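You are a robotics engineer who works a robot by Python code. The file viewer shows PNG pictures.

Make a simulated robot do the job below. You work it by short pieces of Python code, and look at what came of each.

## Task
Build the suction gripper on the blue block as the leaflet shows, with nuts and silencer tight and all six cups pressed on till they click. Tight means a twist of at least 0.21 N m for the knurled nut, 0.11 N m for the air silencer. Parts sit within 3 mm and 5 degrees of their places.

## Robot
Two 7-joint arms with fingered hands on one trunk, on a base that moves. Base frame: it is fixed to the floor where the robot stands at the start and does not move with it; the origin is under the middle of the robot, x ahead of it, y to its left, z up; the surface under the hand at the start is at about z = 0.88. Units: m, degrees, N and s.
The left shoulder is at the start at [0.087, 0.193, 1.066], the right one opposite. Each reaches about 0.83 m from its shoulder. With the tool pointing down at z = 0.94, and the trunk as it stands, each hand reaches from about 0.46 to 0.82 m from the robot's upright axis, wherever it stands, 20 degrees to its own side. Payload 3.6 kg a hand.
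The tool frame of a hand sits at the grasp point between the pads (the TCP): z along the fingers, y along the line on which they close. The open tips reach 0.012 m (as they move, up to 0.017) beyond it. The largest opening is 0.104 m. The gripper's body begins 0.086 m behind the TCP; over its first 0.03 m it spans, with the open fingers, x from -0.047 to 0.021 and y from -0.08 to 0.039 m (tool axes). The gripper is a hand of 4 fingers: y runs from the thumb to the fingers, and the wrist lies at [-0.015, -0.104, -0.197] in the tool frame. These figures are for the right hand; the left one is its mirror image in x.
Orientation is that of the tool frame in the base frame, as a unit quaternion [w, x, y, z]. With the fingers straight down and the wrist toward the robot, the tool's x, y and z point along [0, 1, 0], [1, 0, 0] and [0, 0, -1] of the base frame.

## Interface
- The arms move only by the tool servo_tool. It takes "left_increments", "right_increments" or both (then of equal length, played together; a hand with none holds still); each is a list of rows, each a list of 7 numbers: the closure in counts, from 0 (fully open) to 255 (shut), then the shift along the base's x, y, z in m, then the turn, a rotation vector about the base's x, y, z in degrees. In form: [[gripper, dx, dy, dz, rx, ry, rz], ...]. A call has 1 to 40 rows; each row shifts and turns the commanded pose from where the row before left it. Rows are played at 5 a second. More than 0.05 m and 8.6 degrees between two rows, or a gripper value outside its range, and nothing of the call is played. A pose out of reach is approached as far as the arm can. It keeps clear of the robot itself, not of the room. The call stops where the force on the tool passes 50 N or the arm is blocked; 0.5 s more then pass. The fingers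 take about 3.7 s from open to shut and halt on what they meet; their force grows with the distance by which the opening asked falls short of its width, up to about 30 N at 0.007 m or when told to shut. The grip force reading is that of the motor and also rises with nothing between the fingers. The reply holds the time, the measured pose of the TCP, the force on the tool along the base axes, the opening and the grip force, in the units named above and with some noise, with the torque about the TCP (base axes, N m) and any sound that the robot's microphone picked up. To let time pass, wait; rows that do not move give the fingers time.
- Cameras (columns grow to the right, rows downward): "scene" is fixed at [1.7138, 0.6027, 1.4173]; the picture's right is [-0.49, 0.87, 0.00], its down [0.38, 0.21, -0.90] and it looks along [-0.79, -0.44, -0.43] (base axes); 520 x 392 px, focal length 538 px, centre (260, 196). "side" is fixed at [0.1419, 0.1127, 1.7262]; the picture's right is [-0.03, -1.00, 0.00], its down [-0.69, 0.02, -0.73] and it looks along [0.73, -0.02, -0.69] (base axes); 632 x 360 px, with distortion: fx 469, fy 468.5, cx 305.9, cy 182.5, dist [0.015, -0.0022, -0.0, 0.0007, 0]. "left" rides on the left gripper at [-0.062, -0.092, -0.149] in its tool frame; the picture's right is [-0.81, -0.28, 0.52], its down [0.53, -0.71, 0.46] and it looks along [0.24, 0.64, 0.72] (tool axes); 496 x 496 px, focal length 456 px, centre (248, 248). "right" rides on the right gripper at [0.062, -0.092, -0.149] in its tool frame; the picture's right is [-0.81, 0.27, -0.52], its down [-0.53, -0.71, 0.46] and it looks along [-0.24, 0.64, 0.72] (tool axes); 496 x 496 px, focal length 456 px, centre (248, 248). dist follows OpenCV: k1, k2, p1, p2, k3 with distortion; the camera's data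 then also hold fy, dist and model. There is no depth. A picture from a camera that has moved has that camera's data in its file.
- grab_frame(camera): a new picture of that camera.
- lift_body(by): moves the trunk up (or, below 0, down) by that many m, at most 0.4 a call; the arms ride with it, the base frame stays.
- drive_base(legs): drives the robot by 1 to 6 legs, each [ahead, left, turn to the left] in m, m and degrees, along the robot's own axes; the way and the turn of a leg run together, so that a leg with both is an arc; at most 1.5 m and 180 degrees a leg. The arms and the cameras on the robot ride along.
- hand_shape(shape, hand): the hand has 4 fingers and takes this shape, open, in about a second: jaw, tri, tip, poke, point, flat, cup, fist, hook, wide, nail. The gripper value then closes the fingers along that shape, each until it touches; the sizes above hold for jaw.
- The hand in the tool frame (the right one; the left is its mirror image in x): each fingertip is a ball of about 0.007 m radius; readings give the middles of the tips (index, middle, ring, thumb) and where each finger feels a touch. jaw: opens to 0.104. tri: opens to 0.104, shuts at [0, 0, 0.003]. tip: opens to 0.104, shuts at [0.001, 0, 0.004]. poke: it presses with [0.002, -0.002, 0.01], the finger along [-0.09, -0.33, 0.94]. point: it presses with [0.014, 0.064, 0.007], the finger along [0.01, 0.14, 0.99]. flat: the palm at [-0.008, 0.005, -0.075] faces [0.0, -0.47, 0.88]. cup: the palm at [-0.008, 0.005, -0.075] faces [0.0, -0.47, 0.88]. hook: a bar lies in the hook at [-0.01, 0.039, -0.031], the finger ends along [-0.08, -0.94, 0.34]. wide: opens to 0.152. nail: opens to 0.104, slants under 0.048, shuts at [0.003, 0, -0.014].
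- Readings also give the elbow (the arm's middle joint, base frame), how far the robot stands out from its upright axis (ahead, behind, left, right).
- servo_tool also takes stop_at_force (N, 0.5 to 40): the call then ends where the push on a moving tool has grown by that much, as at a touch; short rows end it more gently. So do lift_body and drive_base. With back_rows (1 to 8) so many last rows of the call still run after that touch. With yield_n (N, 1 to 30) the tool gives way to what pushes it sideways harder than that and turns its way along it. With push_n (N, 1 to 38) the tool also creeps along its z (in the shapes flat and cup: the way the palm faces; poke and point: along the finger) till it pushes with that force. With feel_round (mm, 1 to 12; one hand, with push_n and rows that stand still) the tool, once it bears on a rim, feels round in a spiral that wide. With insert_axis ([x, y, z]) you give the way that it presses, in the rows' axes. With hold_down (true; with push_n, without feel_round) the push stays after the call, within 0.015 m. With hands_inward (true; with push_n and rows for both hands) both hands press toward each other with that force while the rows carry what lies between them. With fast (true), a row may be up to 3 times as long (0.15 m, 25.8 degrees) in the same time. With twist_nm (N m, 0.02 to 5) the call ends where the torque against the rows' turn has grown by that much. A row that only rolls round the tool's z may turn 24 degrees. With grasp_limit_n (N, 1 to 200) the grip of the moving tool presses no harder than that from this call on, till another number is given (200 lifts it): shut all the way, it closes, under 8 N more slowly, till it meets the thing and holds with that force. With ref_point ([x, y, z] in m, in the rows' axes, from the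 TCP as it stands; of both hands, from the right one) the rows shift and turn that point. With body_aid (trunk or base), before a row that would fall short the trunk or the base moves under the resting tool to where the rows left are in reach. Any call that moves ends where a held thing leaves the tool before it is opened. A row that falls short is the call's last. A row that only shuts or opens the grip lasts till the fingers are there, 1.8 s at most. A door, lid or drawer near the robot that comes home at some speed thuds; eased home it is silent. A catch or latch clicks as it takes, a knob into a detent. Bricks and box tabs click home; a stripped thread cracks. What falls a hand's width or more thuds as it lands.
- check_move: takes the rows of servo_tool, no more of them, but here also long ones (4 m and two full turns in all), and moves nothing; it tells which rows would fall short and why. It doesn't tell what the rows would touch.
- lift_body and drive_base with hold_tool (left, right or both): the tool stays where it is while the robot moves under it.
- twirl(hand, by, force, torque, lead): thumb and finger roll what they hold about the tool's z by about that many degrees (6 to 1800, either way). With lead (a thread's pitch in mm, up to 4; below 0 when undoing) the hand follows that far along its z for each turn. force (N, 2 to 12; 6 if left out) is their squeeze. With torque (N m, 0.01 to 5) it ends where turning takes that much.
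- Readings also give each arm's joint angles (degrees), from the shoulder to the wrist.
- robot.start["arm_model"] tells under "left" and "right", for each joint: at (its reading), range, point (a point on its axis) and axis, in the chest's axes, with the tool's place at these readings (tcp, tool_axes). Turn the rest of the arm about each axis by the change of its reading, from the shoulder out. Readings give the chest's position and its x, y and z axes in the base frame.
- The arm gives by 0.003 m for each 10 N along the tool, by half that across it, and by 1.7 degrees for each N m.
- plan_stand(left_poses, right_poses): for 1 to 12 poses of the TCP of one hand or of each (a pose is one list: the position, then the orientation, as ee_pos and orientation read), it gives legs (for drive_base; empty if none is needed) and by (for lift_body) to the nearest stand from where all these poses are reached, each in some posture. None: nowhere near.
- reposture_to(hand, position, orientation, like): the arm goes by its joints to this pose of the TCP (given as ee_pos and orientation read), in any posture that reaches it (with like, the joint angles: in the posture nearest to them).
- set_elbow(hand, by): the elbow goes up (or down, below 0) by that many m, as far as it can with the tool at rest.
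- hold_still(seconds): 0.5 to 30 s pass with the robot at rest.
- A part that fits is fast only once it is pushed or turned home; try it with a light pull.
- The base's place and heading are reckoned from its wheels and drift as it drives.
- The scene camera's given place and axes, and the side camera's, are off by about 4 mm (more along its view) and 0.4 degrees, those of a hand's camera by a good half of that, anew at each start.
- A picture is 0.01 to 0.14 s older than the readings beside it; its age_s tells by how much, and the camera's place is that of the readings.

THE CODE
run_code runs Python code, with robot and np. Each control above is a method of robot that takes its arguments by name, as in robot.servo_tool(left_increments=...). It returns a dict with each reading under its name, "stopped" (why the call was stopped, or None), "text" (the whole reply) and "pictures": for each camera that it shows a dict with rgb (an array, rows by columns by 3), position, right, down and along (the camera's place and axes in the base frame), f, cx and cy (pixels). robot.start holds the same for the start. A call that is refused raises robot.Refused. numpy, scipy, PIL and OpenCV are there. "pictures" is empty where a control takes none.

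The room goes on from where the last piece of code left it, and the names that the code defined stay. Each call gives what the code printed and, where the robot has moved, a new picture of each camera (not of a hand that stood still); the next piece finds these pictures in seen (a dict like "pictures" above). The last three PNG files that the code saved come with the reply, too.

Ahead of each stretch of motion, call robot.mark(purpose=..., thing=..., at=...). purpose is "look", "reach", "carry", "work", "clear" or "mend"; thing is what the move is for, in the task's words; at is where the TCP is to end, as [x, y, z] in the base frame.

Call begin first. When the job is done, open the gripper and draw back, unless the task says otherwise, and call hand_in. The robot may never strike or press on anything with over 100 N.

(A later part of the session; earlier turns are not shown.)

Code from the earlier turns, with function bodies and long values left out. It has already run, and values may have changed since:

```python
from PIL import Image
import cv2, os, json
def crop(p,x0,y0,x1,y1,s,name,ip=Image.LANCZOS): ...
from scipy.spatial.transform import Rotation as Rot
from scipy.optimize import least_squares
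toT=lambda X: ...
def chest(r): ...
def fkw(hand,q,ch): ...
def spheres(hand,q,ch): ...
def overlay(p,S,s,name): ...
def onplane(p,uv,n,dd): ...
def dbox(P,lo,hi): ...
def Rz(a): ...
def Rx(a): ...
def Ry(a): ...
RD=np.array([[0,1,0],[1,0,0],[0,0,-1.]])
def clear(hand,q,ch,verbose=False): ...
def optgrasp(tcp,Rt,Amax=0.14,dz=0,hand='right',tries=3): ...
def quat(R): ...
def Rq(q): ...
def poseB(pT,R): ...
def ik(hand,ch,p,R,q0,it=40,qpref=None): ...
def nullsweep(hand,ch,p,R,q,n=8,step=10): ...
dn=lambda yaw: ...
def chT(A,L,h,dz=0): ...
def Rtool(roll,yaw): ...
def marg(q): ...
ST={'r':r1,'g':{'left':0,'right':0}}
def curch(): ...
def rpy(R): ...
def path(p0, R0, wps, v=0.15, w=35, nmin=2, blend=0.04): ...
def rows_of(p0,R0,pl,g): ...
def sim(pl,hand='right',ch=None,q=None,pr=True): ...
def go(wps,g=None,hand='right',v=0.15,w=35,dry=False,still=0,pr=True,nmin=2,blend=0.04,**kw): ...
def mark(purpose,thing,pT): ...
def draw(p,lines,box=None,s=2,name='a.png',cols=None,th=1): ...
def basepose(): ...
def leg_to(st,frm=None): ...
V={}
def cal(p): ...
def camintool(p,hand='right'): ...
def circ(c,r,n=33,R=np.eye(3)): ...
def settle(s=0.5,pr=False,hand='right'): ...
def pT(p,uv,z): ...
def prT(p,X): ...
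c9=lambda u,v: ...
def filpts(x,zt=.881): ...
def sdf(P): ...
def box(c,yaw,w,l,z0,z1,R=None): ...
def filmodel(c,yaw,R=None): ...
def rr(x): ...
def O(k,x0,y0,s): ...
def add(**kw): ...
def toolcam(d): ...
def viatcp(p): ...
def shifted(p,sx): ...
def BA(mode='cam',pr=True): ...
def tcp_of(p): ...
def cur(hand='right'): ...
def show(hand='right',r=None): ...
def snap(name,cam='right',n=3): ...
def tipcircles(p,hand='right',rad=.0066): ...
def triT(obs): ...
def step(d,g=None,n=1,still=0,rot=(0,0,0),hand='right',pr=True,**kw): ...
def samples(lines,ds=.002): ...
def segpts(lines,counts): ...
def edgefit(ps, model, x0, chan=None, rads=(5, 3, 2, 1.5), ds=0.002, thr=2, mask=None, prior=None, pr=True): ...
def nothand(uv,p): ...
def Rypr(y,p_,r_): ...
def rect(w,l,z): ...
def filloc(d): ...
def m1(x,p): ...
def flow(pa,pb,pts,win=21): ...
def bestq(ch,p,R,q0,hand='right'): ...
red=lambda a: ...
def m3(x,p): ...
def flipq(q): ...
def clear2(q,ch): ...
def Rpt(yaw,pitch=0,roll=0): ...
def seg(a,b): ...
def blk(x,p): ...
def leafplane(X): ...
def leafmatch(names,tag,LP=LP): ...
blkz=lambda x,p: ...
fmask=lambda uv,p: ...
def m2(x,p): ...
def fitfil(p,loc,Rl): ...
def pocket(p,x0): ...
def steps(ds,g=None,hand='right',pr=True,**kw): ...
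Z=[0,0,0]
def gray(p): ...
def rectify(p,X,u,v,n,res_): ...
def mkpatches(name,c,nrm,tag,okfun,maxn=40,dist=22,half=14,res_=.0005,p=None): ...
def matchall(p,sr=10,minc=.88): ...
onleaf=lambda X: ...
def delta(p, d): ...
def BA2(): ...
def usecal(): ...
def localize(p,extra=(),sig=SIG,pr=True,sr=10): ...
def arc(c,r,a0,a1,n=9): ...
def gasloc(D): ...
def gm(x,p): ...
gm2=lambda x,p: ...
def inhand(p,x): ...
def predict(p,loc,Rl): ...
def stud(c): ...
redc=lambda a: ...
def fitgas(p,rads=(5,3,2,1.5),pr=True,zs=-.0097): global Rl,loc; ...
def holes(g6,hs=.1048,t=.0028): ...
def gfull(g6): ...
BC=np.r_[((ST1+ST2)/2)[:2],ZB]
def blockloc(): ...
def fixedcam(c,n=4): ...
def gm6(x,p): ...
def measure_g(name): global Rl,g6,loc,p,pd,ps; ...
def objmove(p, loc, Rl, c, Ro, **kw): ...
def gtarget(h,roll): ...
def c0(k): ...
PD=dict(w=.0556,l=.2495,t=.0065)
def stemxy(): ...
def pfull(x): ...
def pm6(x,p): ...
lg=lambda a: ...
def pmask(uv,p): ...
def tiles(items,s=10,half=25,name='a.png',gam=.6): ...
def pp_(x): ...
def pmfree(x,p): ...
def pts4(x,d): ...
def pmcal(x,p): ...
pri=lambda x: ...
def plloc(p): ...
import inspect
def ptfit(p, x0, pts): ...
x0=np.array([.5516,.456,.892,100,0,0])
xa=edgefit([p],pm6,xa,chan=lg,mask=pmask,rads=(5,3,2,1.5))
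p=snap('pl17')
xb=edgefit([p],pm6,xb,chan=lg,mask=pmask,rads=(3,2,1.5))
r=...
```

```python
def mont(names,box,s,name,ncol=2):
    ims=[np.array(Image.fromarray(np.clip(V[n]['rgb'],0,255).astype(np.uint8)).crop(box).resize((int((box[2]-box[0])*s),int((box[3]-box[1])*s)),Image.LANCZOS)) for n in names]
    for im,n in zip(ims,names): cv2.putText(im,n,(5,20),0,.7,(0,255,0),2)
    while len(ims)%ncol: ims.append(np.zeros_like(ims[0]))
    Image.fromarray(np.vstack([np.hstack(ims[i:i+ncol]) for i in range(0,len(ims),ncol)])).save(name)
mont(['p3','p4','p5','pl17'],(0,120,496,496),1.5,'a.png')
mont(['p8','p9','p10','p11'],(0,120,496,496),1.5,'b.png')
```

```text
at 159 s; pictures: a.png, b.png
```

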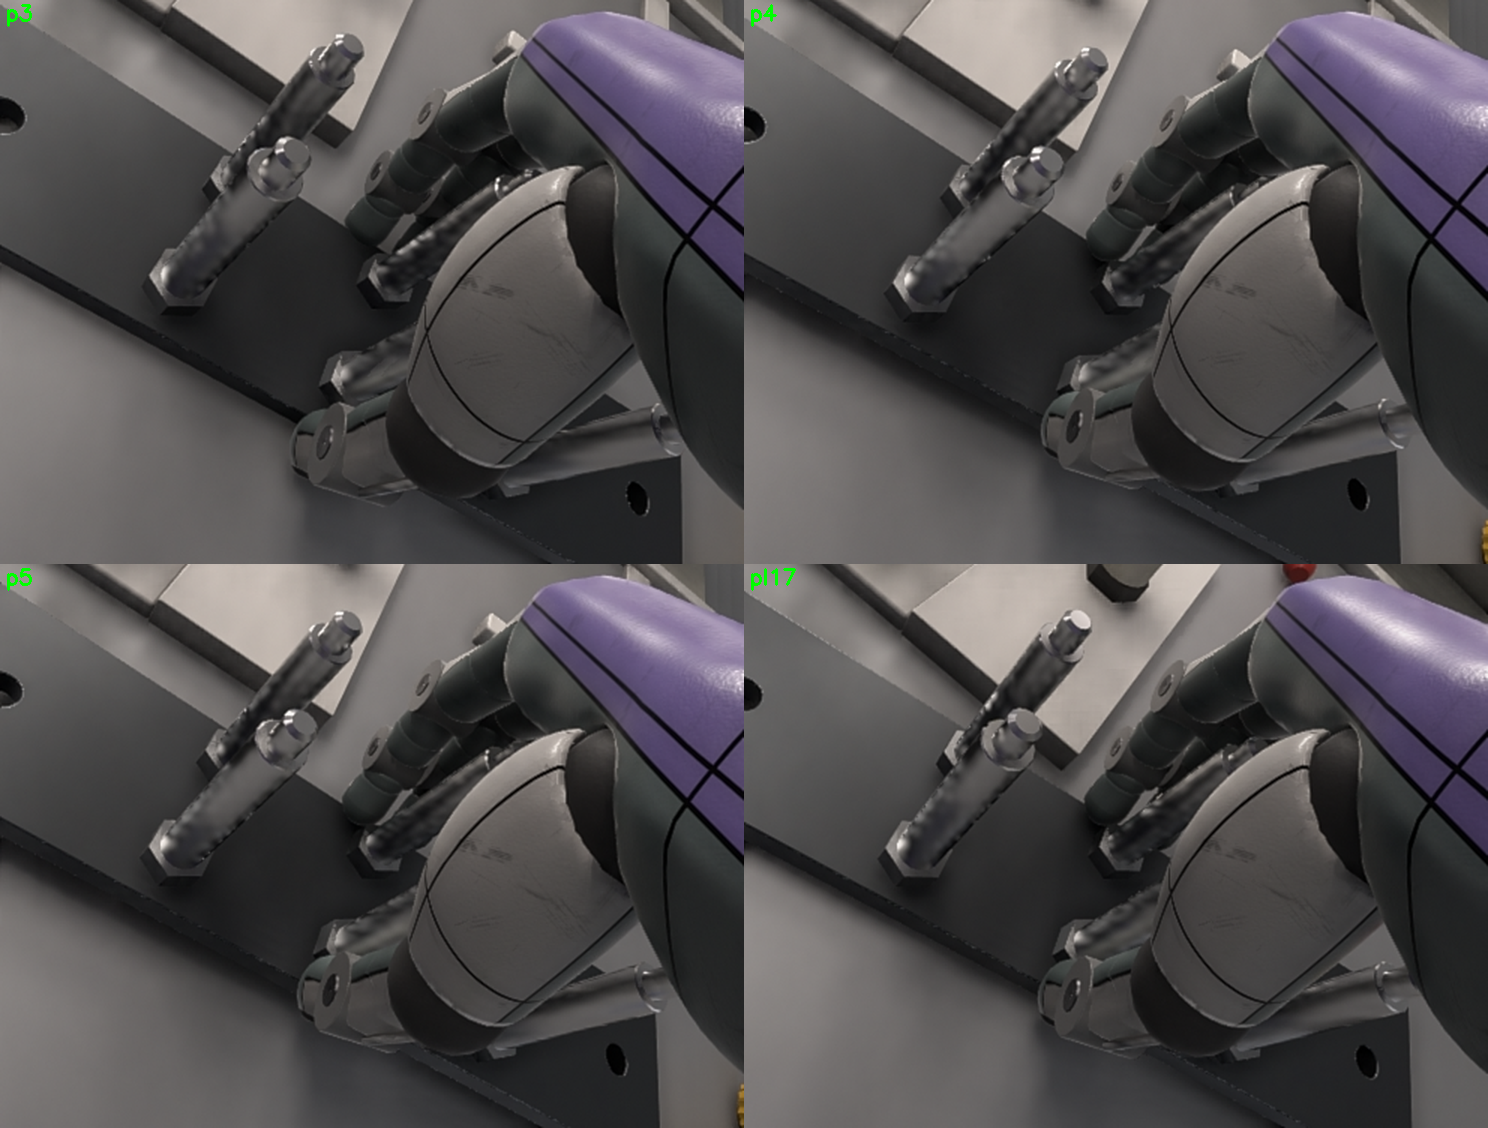

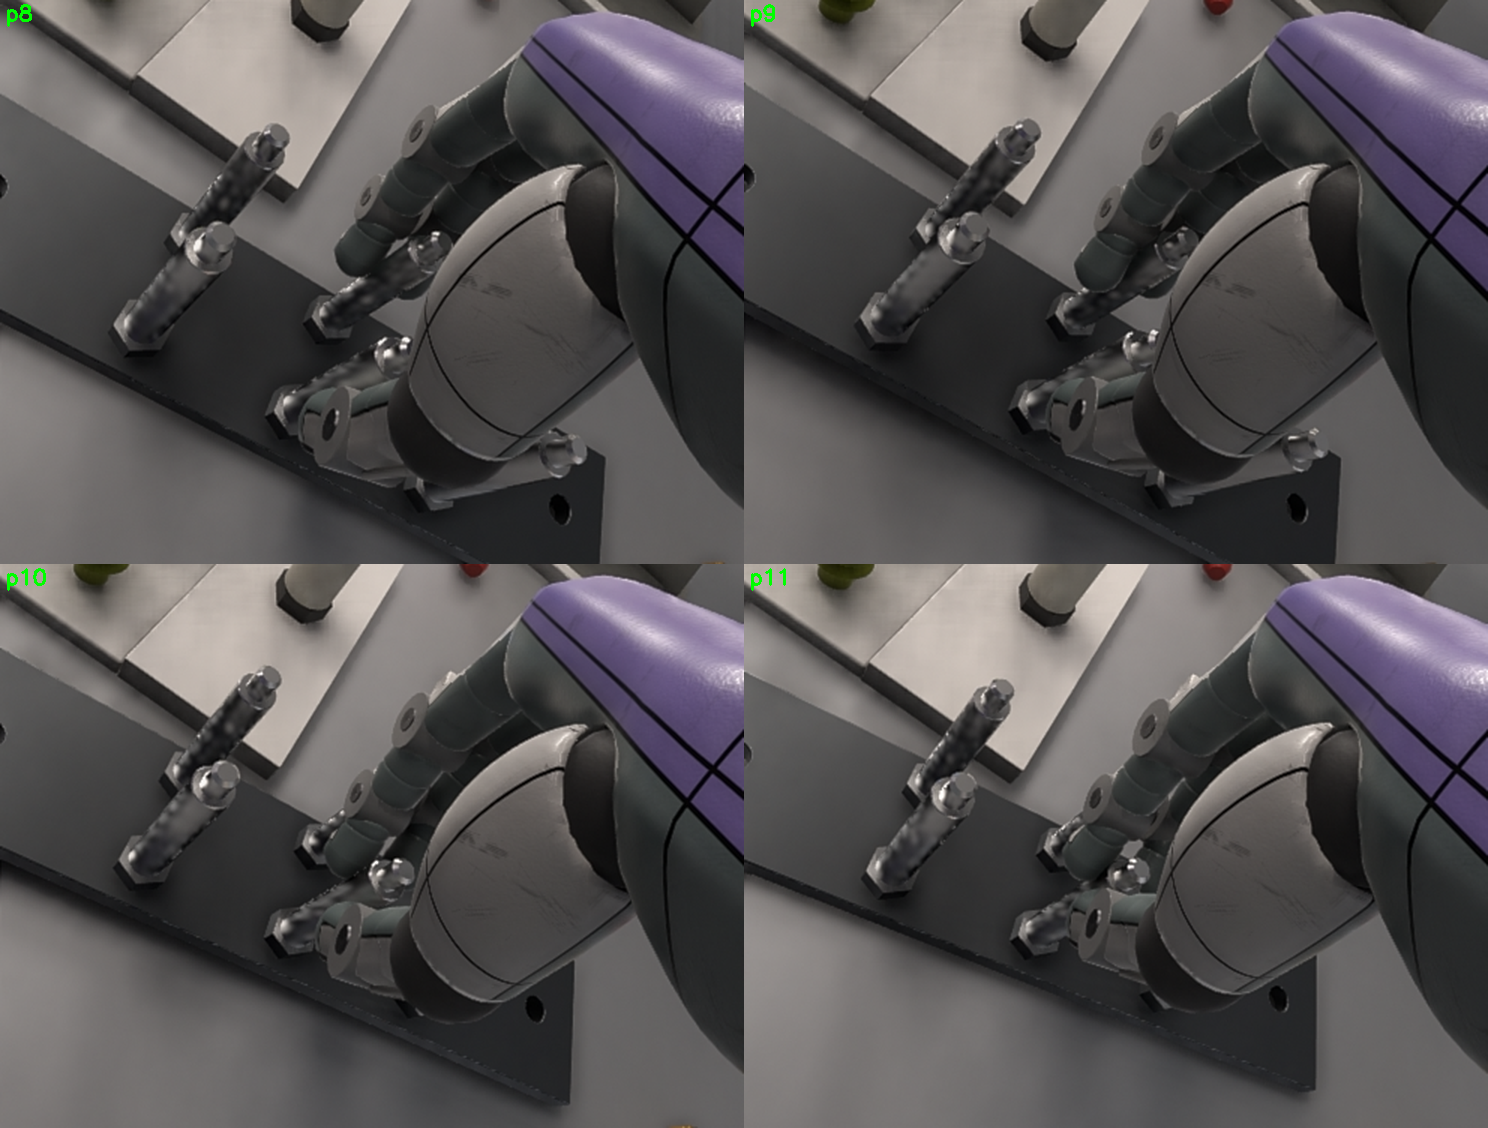

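```python
obs={'p3':((350,42),(295,150),(638,497)),'p4':((350,57),(302,158),(615,494)),'p5':((349,56),(300,157),(616,495)),'pl17':((335,56),(283,160),(623,497)),
'p8':((278,132),(222,233),(561,509)),'p9':((286,128),(227,223),(554,508)),'p10':((268,112),(226,212),(535,446)),'p11':((258,125),(217,222),(535,434))}
LP=[[PD['sx'],PD['sy'],PD['sh']],[-PD['sx'],PD['sy'],PD['sh']],[0,-.1048,0]]
for k,o in obs.items():
    q=cal(V[k]); t,R=q['tcp']
    x=ptfit(q,np.r_[t[:2],.892,rpy(R)[0],0,0],[(l,(u/1.5,v/1.5+120)) for l,(u,v) in zip(LP,o)])
    print('   ',k,q['r']['t'],inhand(q,x)[0])
a=V['p4']['rgb'].mean(2).astype(np.uint8); b=V['p5']['rgb'].mean(2).astype(np.uint8)
pts=np.float32([[u/1.5,v/1.5+120] for u,v in obs['p4']]+[[175/1.5,295/1.5+120],[375/1.5,290/1.5+120]])
n,st,_=cv2.calcOpticalFlowPyrLK(a,b,pts,None,winSize=(15,15),maxLevel=1); print(n-pts)
```

```text
ptfit [ 0.5486  0.432   0.8882 90.44    0.7245 -0.012 ] [ 0.1 -0.1 -0.   0.1  0.  -0. ]
    p3 124.0 [-0.0003 -0.0016  0.0042]
ptfit [ 0.5513  0.4342  0.8942 90.7307  2.3148  1.4961] [ 0.1  0.1 -0.1 -0.  -0.  -0. ]
    p4 125.3 [-0.0013  0.0009  0.0118]
ptfit [ 0.5512  0.4341  0.8945 90.531   2.1614  1.313 ] [ 0.1  0.1 -0.1 -0.  -0.  -0. ]
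    p5 127.3 [-0.0011  0.0008  0.0115]
ptfit [  0.5513   0.4555   0.8887 100.8881   1.4363   0.1017] [ 0.1 -0.1 -0.1  0.1  0.  -0. ]
    pl17 158.7 [-0.0001 -0.0016  0.01  ]
ptfit [ 0.5551  0.4396  0.8879 94.0488  0.3891 -0.0719] [-0.  -0.3  0.   0.2  0.   0. ]
    p8 136.3 [-0.0008 -0.001   0.0386]
ptfit [ 0.5558  0.4442  0.8978 91.8579 -0.8983 -0.0026] [-0.3  0.1  0.2 -0.1 -0.1  0.1]
    p9 137.4 [-0.0017  0.0043  0.0431]
ptfit [ 0.5494  0.4504  0.8959 99.6535  0.9366  2.031 ] [-0.3  0.   0.2  0.1  0.   0.3]
    p10 139.4 [0.0044 0.0109 0.0453]
ptfit [  0.5504   0.4539   0.8894 100.9314   0.2316   0.2723] [-0.8 -0.9  0.7  0.7  0.1  0.6]
    p11 140.6 [0.0024 0.0146 0.0516]
[[-1.2406 -0.2798]
 [-2.1136 -0.7246]
 [ 1.7555  0.6866]
 [-0.0295  0.1033]
 [ 0.0541  0.1278]]
at 159 s; pictures: none, as the robot has not moved
```

```python
def lk(a,b,pts,win=15):
    a=np.clip(a.mean(2)*2,0,255).astype(np.uint8); b=np.clip(b.mean(2)*2,0,255).astype(np.uint8)
    n,st,_=cv2.calcOpticalFlowPyrLK(a,b,np.float32(pts)-.5,None,winSize=(win,win),maxLevel=1,criteria=(3,100,1e-3)); return n+.5
q=cal(V['p4']); t,R=q['tcp']
x4=ptfit(q,np.r_[t[:2],.892,rpy(R)[0],0,0],[(l,(u/1.5,v/1.5+120)) for l,(u,v) in zip(LP,obs['p4'])])
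for k in ['p4','p5']:
    q2=dict(q); q2['rgb']=V[k]['rgb']
    xx=edgefit([q2],pm6,x4,chan=lg,mask=pmask,rads=(4,3,2,1.5,1.2)); l,Rl=inhand(q,xx)
    print(k,'centre',(l*1000).round(2),'far edge',((l+Rl@[.0276,0,0])*1000).round(2),'near edge',((l+Rl@[-.0276,0,0])*1000).round(2))
q3=cal(V['p3']); x3=ptfit(q3,np.r_[t[:2],.888,rpy(R)[0],0,0],[(l,(u/1.5,v/1.5+120)) for l,(u,v) in zip(LP,obs['p3'])])
xx=edgefit([q3],pm6,x3,chan=lg,mask=pmask,rads=(4,3,2,1.5,1.2)); l,Rl=inhand(q3,xx); print('p3 centre',(l*1000).round(2),'far edge',((l+Rl@[.0276,0,0])*1000).round(2),'near edge',((l+Rl@[-.0276,0,0])*1000).round(2))
dd=(V['p5']['rgb'].astype(float)-V['p4']['rgb'])*8+128
crop(dd,0,120,496,496,2.5,'a.png')
mont(['p4','p5'],(190,230,290,340),7,'b.png')
im=np.array(Image.open('b.png')).astype(float); Image.fromarray(np.clip(255*(im/120)**.7,0,255).astype(np.uint8)).save('b.png')
```

```text
ptfit [ 0.5513  0.4342  0.8942 90.7307  2.3148  1.4961] [ 0.1  0.1 -0.1 -0.  -0.  -0. ]
fit [ 0.5512  0.4334  0.8951 91.0992  2.329   2.158 ] n 207 med 0.18
p4 centre [-1.16  0.08 10.85] far edge [-0.74 27.66 11.93] near edge [ -1.59 -27.49   9.77]
fit [ 0.5514  0.4334  0.8951 90.8627  2.3203  1.6641] n 203 med 0.19
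p5 centre [-1.32  0.1  10.84] far edge [-1.01 27.68 11.92] near edge [ -1.63 -27.47   9.77]
ptfit [ 0.5488  0.4323  0.8879 90.3287  0.6711 -0.088 ] [ 0.1  0.1 -0.1 -0.   0.  -0. ]
fit [ 0.5493  0.433   0.8873 89.8435  0.0717 -0.0528] n 203 med 0.18
p3 centre [-1.02 -0.49  5.02] far edge [-1.16 27.11  4.9 ] near edge [ -0.89 -28.09   5.14]
at 159 s; pictures: a.png, b.png
```

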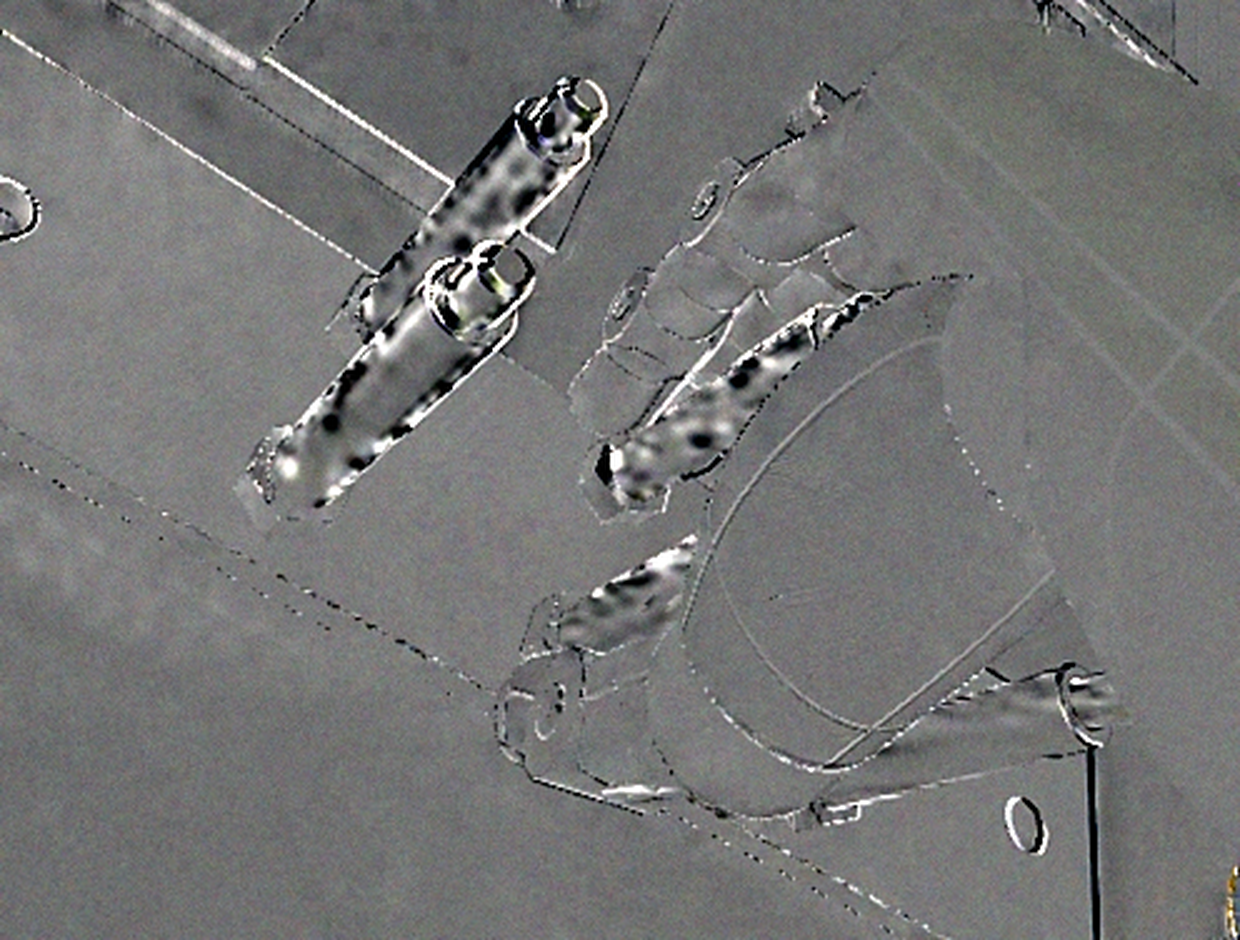

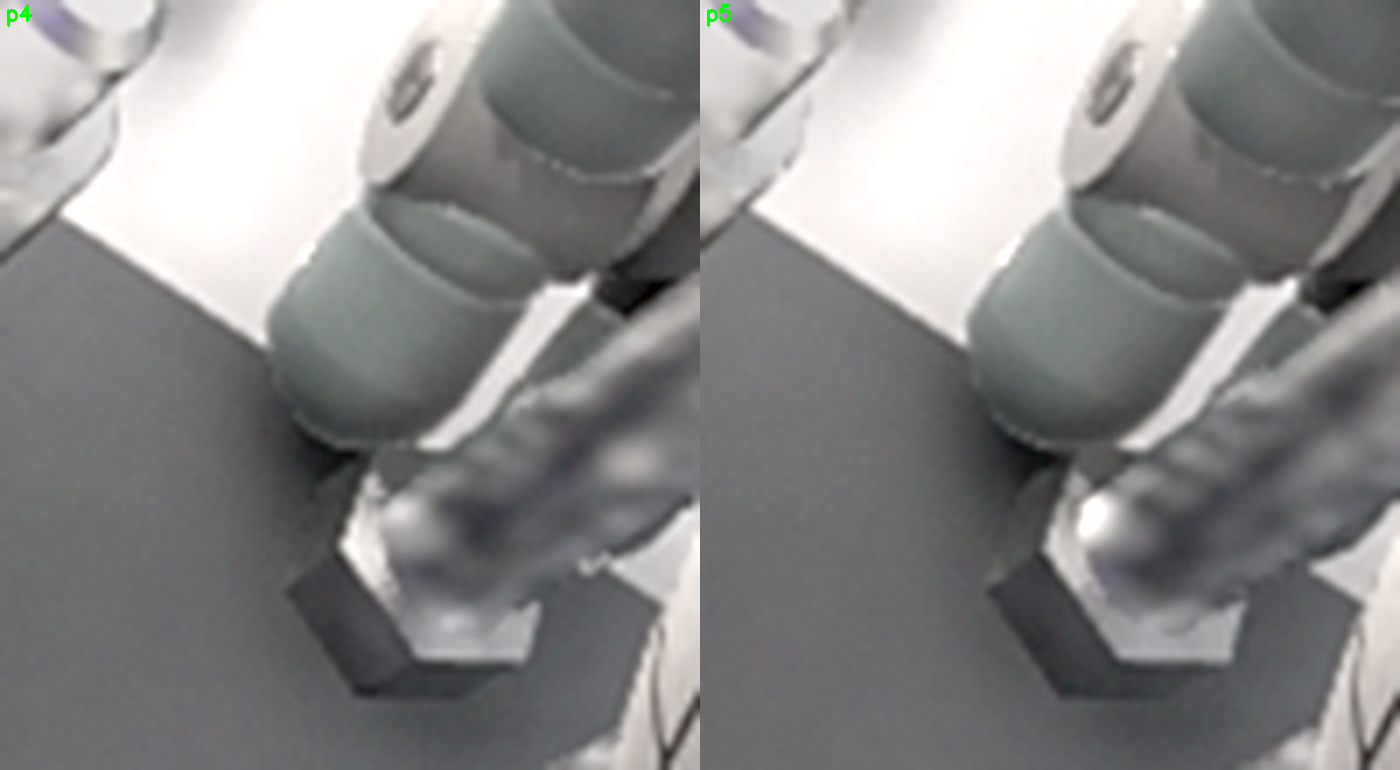

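```python
def plstate(name,x0=None,rads=(5,3,2,1.5,1.2),loc_=False,pic='a.png'):
    global PL
    p=snap(name)
    if loc_: p=localize(p)
    x=predict(p,*PL) if x0 is None else x0
    x=edgefit([p],pm6,x,chan=lg,mask=pmask,rads=rads); PL=inhand(p,x); l,Rl=PL
    print('centre',(l*1000).round(2),'far',((l+Rl@[.0276,0,0])*1000).round(2),'near',((l+Rl@[-.0276,0,0])*1000).round(2),'inhand ypr',Rot.from_matrix(RD@Rl).as_euler('ZYX',degrees=True).round(2))
    draw(p,pm6(x,p)+tipcircles(p),None,2,pic)
    return p,x
PL=inhand(p,xb)
steps([Z,Z,Z],g=255,grasp_limit_n=20); print(ST['r']['right_fingertips'])
p,x=plstate('pl18')
```

```text
t 159.4 right p [0.5501 0.4579 0.8986] ypr [100.1   -0.58   0.08] F [ 1.23  0.11 -0.27] M [ 0.1  -0.07 -0.16] w 0.0392 gf 20.0 stop None
   q [99.1, 89.4, -84.9, 88.0, 128.3, -64.9, -79.5] tips [0.0083, 0.0259, 0.0036] [-0.0002, -0.0302, 0.0031]
   >> right_touch: [[0.0136, 0.0269, 0.0111], [-0.0058, 0.0273, 0.0118], -, [-0.0002, -0.0248, 0.0038]]
   >> right joints allow a turn about the tool's z of: [210.0, -120.0]
   CAMTCP [0.5507 0.4572 0.8986] [100.1   -0.44   0.01]
[[0.0083, 0.0259, 0.0036], [-0.0088, 0.0286, 0.0037], [-0.0257, -0.0045, -0.0655], [-0.0002, -0.0302, 0.0031]]
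fit [  0.5513   0.4569   0.8877 100.6817   1.2186  -0.1048] n 203 med 0.18
centre [-0.59 -0.46 10.91] far [-0.31 27.13 11.71] near [ -0.87 -28.04  10.11] inhand ypr [ 0.58  1.66 -0.11]
at 159 s; pictures: scene, side, a.png
```

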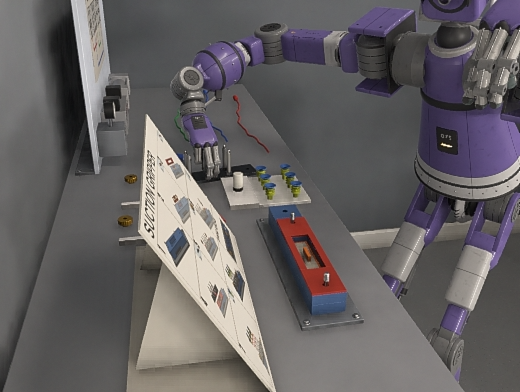

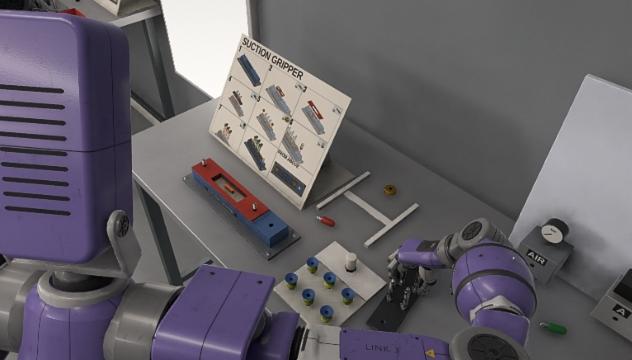

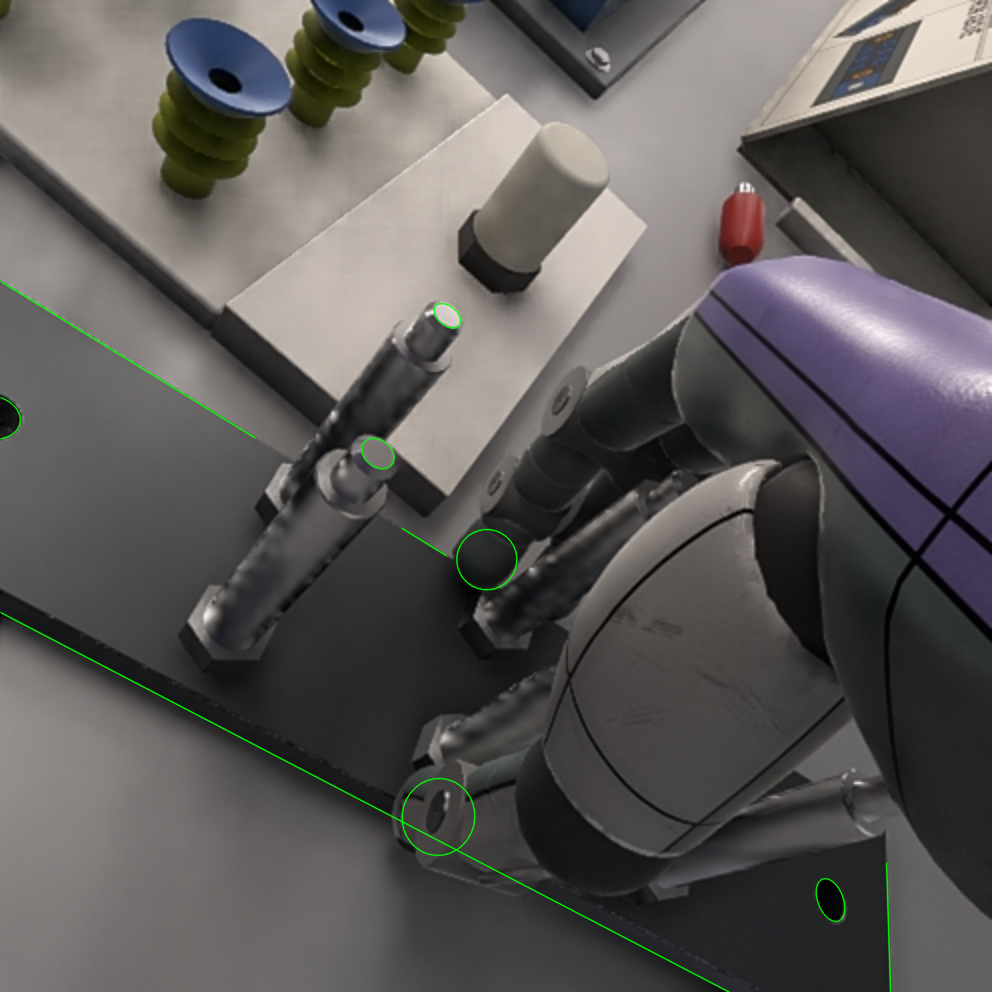

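```python
steps([[0,0,.001],[0,0,.002],[.0005,0,.003],[.001,0,.004],[.001,0,.003],[.0005,0,.002],Z,Z]); print(ST['r']['right_fingertips'])
p,x=plstate('pl19',rads=(7,5,3,2,1.5,1.2))
```

```text
t 161.1 right p [0.5548 0.4578 0.9148] ypr [100.35  -0.43   0.15] F [-0.19  0.18 -3.93] M [ 0.01  0.   -0.01] w 0.0381 gf 19.7 stop None
   q [100.2, 89.3, -83.1, 87.5, 127.4, -67.6, -77.9] tips [0.0096, 0.0277, 0.0038] [0.0001, -0.0291, 0.0026]
   >> right_touch: [[0.0119, 0.0273, 0.0112], [-0.0073, 0.0278, 0.0121], -, [0.0001, -0.0239, 0.0038]]
   >> right joints allow a turn about the tool's z of: [210.0, -120.0]
   CAMTCP [0.5545 0.4571 0.9136] [100.26  -0.35   0.07]
[[0.0096, 0.0277, 0.0038], [-0.0089, 0.0289, 0.0057], [-0.0256, -0.0039, -0.0649], [0.0001, -0.0291, 0.0026]]
fit [  0.5553   0.4575   0.9024 100.8595   1.9913   0.3955] n 191 med 0.19
centre [-0.83  0.22 11.2 ] far [-0.55 27.79 12.33] near [ -1.12 -27.36  10.07] inhand ypr [0.6  2.34 0.33]
at 161 s; pictures: scene, right, side, a.png
```

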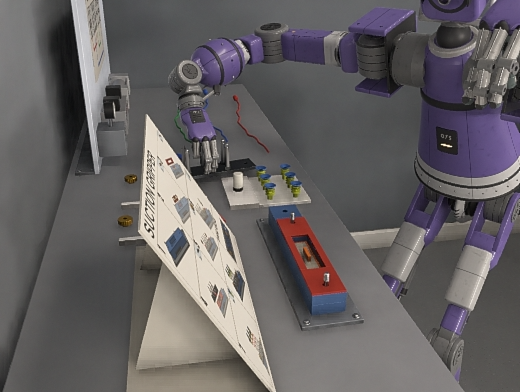

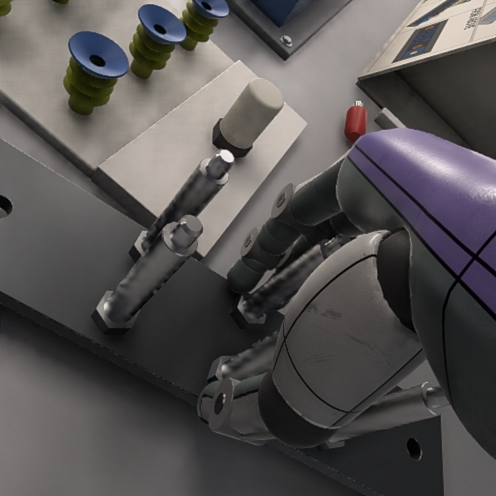

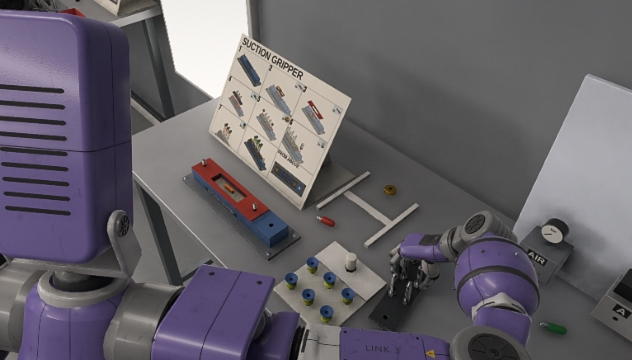

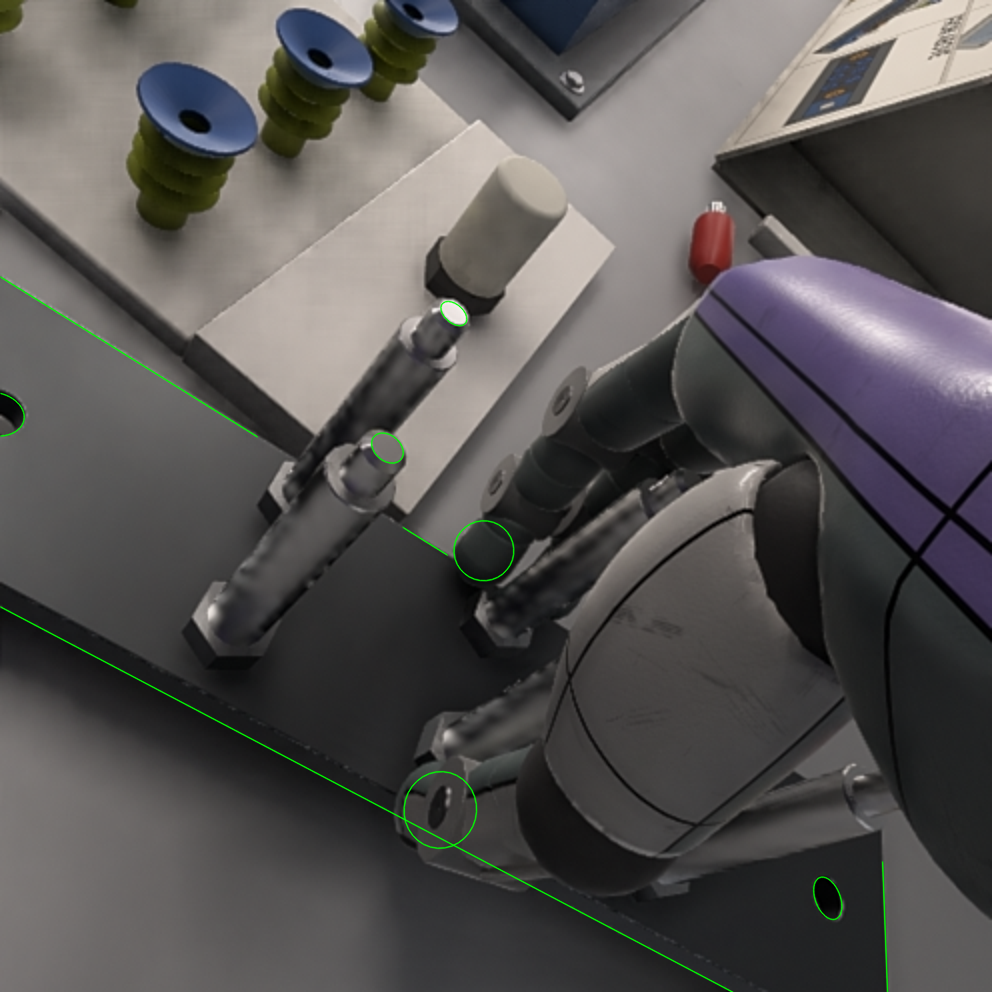

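```python
s=fixedcam('scene'); print('blue',pT(s,(179,158),.888)); crop(s,140,110,320,230,6,'b.png')
OB={'sil':(.4936,.5697,.011,.9325),'nutA':(.7478,.6702,.015,.894),'nutB':(.7393,.4483,.015,.894),'redplug':(.555,.70,.025,.897),'st2':(.4287,.8163,.004,.951),'st1':(.4294,1.026,.004,.951)}
for i,(a,l) in enumerate([(a,l) for a in(.4286,.369) for l in(.6214,.57,.518)]): OB['cup%d'%i]=(a,l,.013,.92)
def plclear(pl,loc,Rl):
    g=np.array([[a,b,-.008] for a in np.linspace(-.0276,.0276,7) for b in np.linspace(-.1243,.1243,41)])
    for t,R in pl:
        P=t+(loc+g@Rl.T)@R.T; out={}
        for k,(a,l,r,z) in OB.items():
            out[k]=np.hypot(np.maximum(np.hypot(P[:,0]-a,P[:,1]-l)-r,0),np.maximum(P[:,2]-z,0)).min()
        def box(lo,hi): return np.linalg.norm(np.maximum(np.maximum(np.array(lo)-P,P-np.array(hi)),0),axis=1).min()
        out['block']=box([.40,.735,.88],[.458,1.05,.928]); out['rack']=box([.575,.583,.88],[.76,.757,.891]); out['tray']=box([.34,.49,.88],[.525,.646,.891]); out['air']=box([.745,.2,.88],[.89,.38,1.0])
        out['leaf']=np.hypot(np.maximum(.77-P[:,1],0),np.maximum((.54+(P[:,2]-.88)*.566-P[:,0])*.87,0)).min()
        ks=sorted(out,key=out.get)[:3]; print(t.round(3),round(rpy(R)[0]),[(k,round(out[k]*1000)) for k in ks])
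t0,R0=cur()
W1=[([.60,.475,.930],Rpt(92,-1.5)),([.635,.525,.933],Rpt(62,-2)),([.615,.565,.936],Rpt(25,-2.2))]
W2=[([.575,.615,.962],Rpt(22,-2.2)),([.535,.67,.984],Rpt(20,-2.2)),([.445,.82,.988],Rpt(5,-2.2)),([BC[0],BC[1],.986],Rpt(-.7,-2.2))]
pl=path(t0,R0,W1+W2,v=.08,w=22); plclear(pl,*PL)
go(W1+W2,v=.12,w=30,dry=True)
```

```text
blue [0.6149 0.3305 0.888 ]
[0.558 0.459 0.915] 100 [('tray', 10), ('nutB', 38), ('cup2', 41)]
[0.568 0.463 0.919] 98 [('tray', 10), ('nutB', 29), ('cup2', 35)]
[0.582 0.468 0.924] 95 [('tray', 13), ('nutB', 18), ('cup2', 32)]
[0.595 0.474 0.928] 92 [('nutB', 15), ('tray', 18), ('cup2', 34)]
[0.603 0.48  0.93 ] 89 [('nutB', 17), ('tray', 20), ('cup2', 39)]
[0.609 0.488 0.931] 84 [('nutB', 17), ('tray', 21), ('sil', 33)]
[0.614 0.495 0.931] 80 [('sil', 16), ('nutB', 18), ('tray', 21)]
[0.619 0.502 0.932] 76 [('sil', 5), ('nutB', 18), ('tray', 22)]
[0.624 0.509 0.932] 71 [('sil', 8), ('nutB', 18), ('tray', 22)]
[0.629 0.517 0.933] 67 [('sil', 11), ('nutB', 19), ('tray', 23)]
[0.633 0.523 0.933] 63 [('sil', 11), ('nutB', 19), ('rack', 23)]
[0.633 0.529 0.933] 58 [('sil', 9), ('nutB', 20), ('rack', 23)]
[0.631 0.534 0.934] 54 [('sil', 14), ('nutB', 20), ('rack', 24)]
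[0.628 0.538 0.934] 50 [('nutB', 20), ('rack', 24), ('sil', 24)]
[0.626 0.543 0.934] 45 [('nutB', 22), ('rack', 24), ('tray', 25)]
[0.624 0.548 0.935] 41 [('nutB', 24), ('rack', 25), ('tray', 25)]
[0.621 0.553 0.935] 36 [('redplug', 22), ('rack', 25), ('tray', 26)]
[0.619 0.557 0.935] 32 [('redplug', 21), ('rack', 25), ('tray', 26)]
[0.616 0.562 0.936] 28 [('redplug', 21), ('rack', 26), ('tray', 30)]
[0.611 0.57  0.939] 25 [('redplug', 23), ('rack', 29), ('tray', 34)]
[0.602 0.581 0.944] 24 [('redplug', 29), ('rack', 34), ('tray', 38)]
[0.593 0.592 0.95 ] 23 [('redplug', 34), ('rack', 40), ('tray', 43)]
[0.584 0.604 0.956] 23 [('redplug', 40), ('leaf', 43), ('rack', 46)]
[0.575 0.615 0.962] 22 [('leaf', 36), ('redplug', 46), ('block', 50)]
[0.566 0.627 0.967] 22 [('leaf', 34), ('block', 42), ('redplug', 51)]
[0.557 0.64  0.972] 21 [('leaf', 38), ('block', 38), ('sil', 51)]
[0.548 0.652 0.977] 21 [('block', 36), ('leaf', 43), ('sil', 49)]
[0.539 0.664 0.981] 20 [('block', 37), ('leaf', 47), ('sil', 48)]
[0.531 0.677 0.984] 19 [('block', 38), ('st2', 46), ('sil', 46)]
[0.523 0.69  0.985] 18 [('st2', 34), ('block', 38), ('sil', 43)]
[0.515 0.704 0.985] 17 [('st2', 25), ('block', 38), ('sil', 39)]
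[0.506 0.718 0.985] 15 [('st2', 23), ('sil', 38), ('block', 39)]
[0.498 0.731 0.986] 14 [('st2', 22), ('block', 39), ('sil', 41)]
[0.49  0.745 0.986] 13 [('st2', 21), ('block', 39), ('sil', 49)]
[0.482 0.758 0.986] 11 [('st2', 19), ('block', 39), ('sil', 61)]
[0.474 0.772 0.987] 10 [('st2', 18), ('block', 39), ('cup0', 58)]
[0.466 0.786 0.987] 8 [('st2', 17), ('block', 40), ('cup0', 58)]
[0.457 0.799 0.987] 7 [('st2', 17), ('block', 40), ('cup0', 63)]
[0.45  0.813 0.988] 6 [('st2', 18), ('block', 40), ('cup0', 71)]
[0.444 0.828 0.988] 5 [('st2', 18), ('block', 40), ('st1', 74)]
[0.441 0.843 0.988] 4 [('st2', 17), ('block', 40), ('st1', 59)]
[0.439 0.859 0.987] 3 [('st2', 17), ('block', 39), ('st1', 44)]
[0.436 0.874 0.987] 2 [('st2', 16), ('st1', 30), ('block', 39)]
[0.434 0.89  0.987] 1 [('st2', 16), ('st1', 19), ('block', 39)]
[0.432 0.906 0.986] 0 [('st2', 16), ('st1', 17), ('block', 38)]
[0.43  0.917 0.986] 0 [('st2', 15), ('st1', 16), ('block', 38)]
[0.429 0.921 0.986] -1 [('st2', 15), ('st1', 16), ('block', 38)]
sim rows 33 worst (0.009, 'stems', 'palm', 0) err 0.0001 marg 7 q [ 115.    8.  -85.   85.   49. -107.  105.]
every row is in reach
at 161 s; pictures: scene, side, b.png
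```

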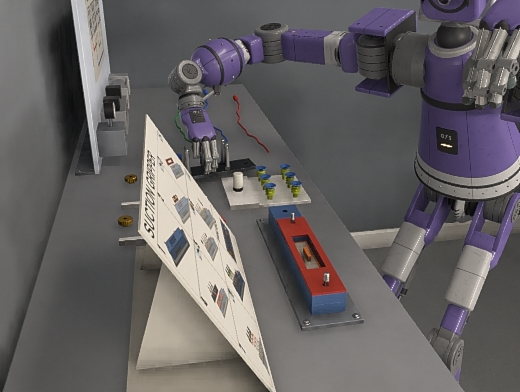

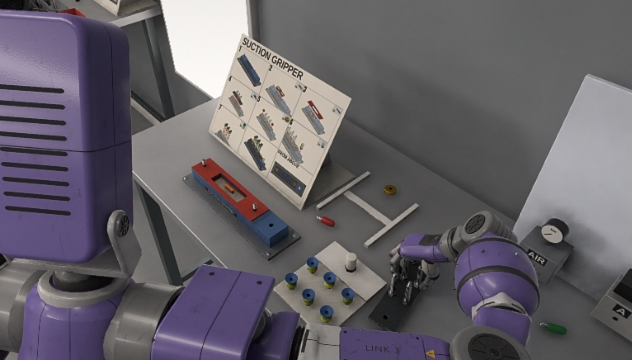

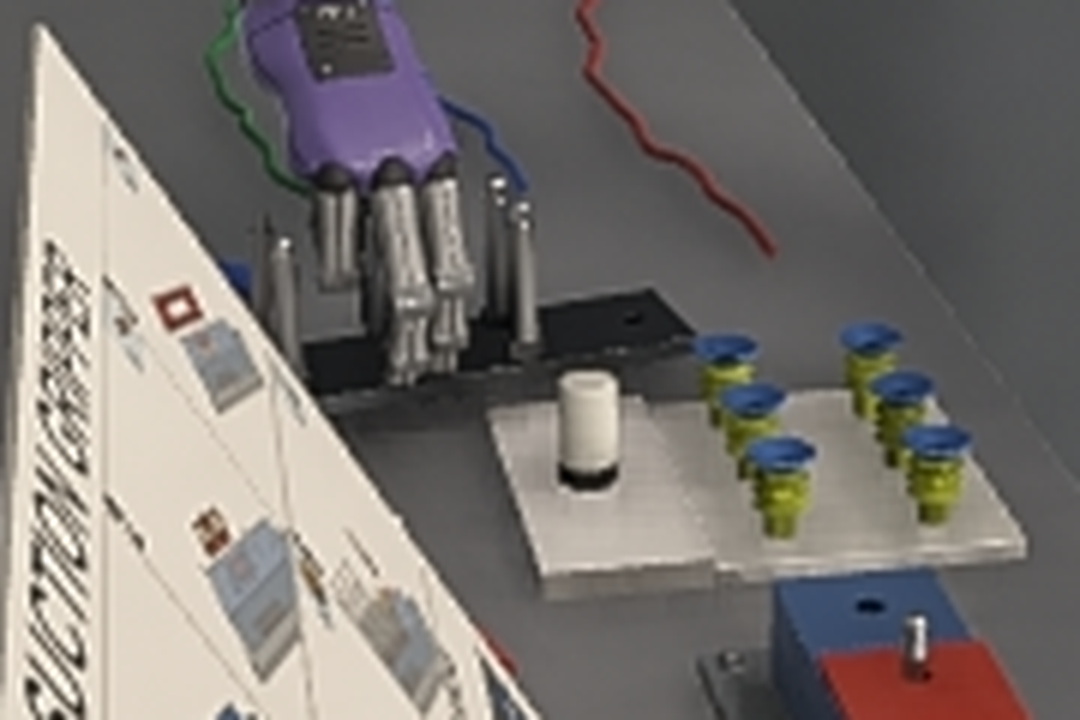

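```python
W1=[([.625,.478,.931],Rpt(92,-1.5)),([.652,.525,.933],Rpt(62,-2)),([.622,.565,.936],Rpt(25,-2.2))]
pl=path(t0,R0,W1,v=.08,w=22); plclear(pl,*PL)
go(W1,v=.08,w=22,dry=True)
go(W1+W2,v=.12,w=30,dry=True)
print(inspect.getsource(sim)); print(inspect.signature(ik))
print([ (j['range']) for j in robot.start['arm_model']['right']['joints']] if 'joints' in robot.start['arm_model']['right'] else robot.start['arm_model']['right'])
```

```text
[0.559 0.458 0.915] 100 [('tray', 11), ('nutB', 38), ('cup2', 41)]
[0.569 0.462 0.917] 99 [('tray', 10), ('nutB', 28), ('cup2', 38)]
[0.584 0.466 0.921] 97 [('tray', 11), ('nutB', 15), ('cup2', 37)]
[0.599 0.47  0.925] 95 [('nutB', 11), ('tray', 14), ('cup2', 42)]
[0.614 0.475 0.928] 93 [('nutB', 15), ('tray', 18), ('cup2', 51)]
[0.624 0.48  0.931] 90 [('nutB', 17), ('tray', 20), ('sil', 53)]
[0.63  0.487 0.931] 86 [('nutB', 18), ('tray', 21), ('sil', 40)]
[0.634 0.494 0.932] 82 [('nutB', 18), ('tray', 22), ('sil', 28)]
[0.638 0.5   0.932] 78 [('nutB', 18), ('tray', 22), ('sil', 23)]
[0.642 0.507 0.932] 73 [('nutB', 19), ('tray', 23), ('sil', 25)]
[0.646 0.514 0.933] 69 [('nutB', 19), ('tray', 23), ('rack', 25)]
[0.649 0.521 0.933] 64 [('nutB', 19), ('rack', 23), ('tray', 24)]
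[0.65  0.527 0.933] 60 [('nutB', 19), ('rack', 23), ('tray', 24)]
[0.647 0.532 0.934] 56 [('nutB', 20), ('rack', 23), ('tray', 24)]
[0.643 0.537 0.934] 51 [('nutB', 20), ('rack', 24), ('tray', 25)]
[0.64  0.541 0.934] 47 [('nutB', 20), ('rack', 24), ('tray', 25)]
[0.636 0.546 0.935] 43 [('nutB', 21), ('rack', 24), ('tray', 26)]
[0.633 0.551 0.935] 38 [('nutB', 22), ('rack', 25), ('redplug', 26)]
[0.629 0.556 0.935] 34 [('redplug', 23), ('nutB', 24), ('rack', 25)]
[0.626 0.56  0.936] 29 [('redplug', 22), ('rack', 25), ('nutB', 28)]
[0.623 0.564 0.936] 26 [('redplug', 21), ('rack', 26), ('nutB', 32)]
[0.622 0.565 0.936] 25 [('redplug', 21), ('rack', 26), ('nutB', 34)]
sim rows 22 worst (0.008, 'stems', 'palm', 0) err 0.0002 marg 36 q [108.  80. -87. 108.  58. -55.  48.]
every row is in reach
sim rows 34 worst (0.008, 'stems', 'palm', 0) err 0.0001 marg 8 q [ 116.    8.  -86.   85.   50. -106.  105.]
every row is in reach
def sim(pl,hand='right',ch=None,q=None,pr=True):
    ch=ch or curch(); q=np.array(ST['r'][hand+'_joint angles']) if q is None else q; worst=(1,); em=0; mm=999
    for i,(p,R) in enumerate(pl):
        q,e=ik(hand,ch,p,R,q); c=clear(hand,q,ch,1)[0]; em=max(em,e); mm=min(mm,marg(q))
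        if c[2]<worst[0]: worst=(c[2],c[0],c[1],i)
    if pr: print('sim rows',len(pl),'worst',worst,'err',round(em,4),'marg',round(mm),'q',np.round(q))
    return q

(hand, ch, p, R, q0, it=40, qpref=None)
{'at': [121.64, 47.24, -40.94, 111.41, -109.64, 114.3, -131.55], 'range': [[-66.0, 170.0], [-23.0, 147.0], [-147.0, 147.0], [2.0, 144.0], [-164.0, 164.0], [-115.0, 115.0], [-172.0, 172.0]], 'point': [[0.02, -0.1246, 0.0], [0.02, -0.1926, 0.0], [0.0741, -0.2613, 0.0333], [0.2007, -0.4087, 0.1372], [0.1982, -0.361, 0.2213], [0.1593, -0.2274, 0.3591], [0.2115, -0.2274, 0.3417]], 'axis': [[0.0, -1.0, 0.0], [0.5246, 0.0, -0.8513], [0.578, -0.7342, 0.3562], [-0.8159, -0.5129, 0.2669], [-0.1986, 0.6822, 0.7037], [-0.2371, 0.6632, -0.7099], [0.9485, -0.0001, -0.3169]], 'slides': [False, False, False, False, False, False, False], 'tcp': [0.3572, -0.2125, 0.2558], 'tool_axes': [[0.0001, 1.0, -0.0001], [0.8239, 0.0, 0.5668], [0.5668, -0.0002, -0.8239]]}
at 161 s; pictures: scene, side
```

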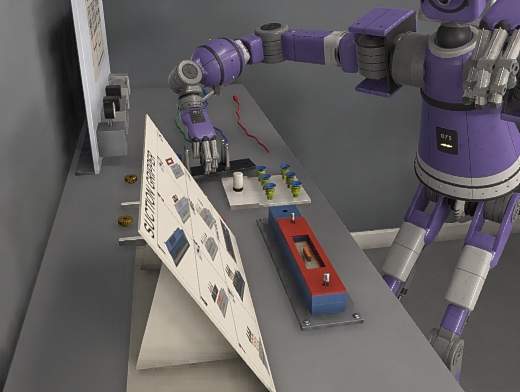

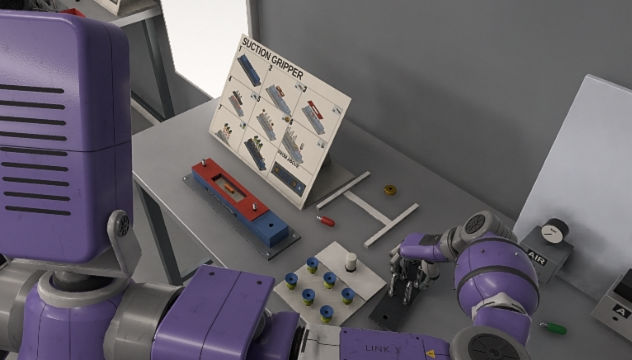

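```python
W1=[([.582,.465,.928],Rpt(97,-.8)),([.625,.478,.934],Rpt(92,-1.5)),([.652,.525,.935],Rpt(62,-2)),([.622,.565,.937],Rpt(25,-2.2))]
go(W1,v=.07,w=20,still=2); print(ST['r']['right_fingertips'])
p,x=plstate('pl20',rads=(7,5,3,2,1.5,1.2))
```

```text
t 163.6 right p [0.6382 0.5069 0.9363] ypr [75.4  -2.04  0.19] F [-2.25  0.76  0.5 ] M [-0.04  0.03 -0.01] w 0.0031 gf 0.0 stop stopped in row 12 (right hand): the held thing left the tool; the commanded pose is now the measured one
   q [102.4, 79.9, -79.1, 78.3, 118.2, -58.2, -52.0] tips [0.0085, 0.0101, 0.0038] [0.0021, -0.0061, 0.0021]
   >> right_touch: [-, -, -, [-0.004, -0.0163, -0.0094]]
   >> right joints allow a turn about the tool's z of: [220.0, -70.0]
   >> stopped in row 12 (right hand): the held thing left the tool; the commanded pose is now the measured one
   CAMTCP [0.6389 0.5049 0.935 ] [75.36 -1.91  0.26]
[[0.0085, 0.0101, 0.0038], [-0.0093, 0.0064, 0.0041], [-0.0249, -0.0087, -0.0571], [0.0021, -0.0061, 0.0021]]
fit [ 0.6347  0.5033  0.9286 79.708   1.5373  3.9241] n 44 med 0.34
centre [ 3.61 -2.76  6.25] far [ 5.69 24.71  7.92] near [  1.53 -30.23   4.59] inhand ypr [4.34 3.46 3.81]
at 164 s; pictures: scene, right, side, a.png
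```

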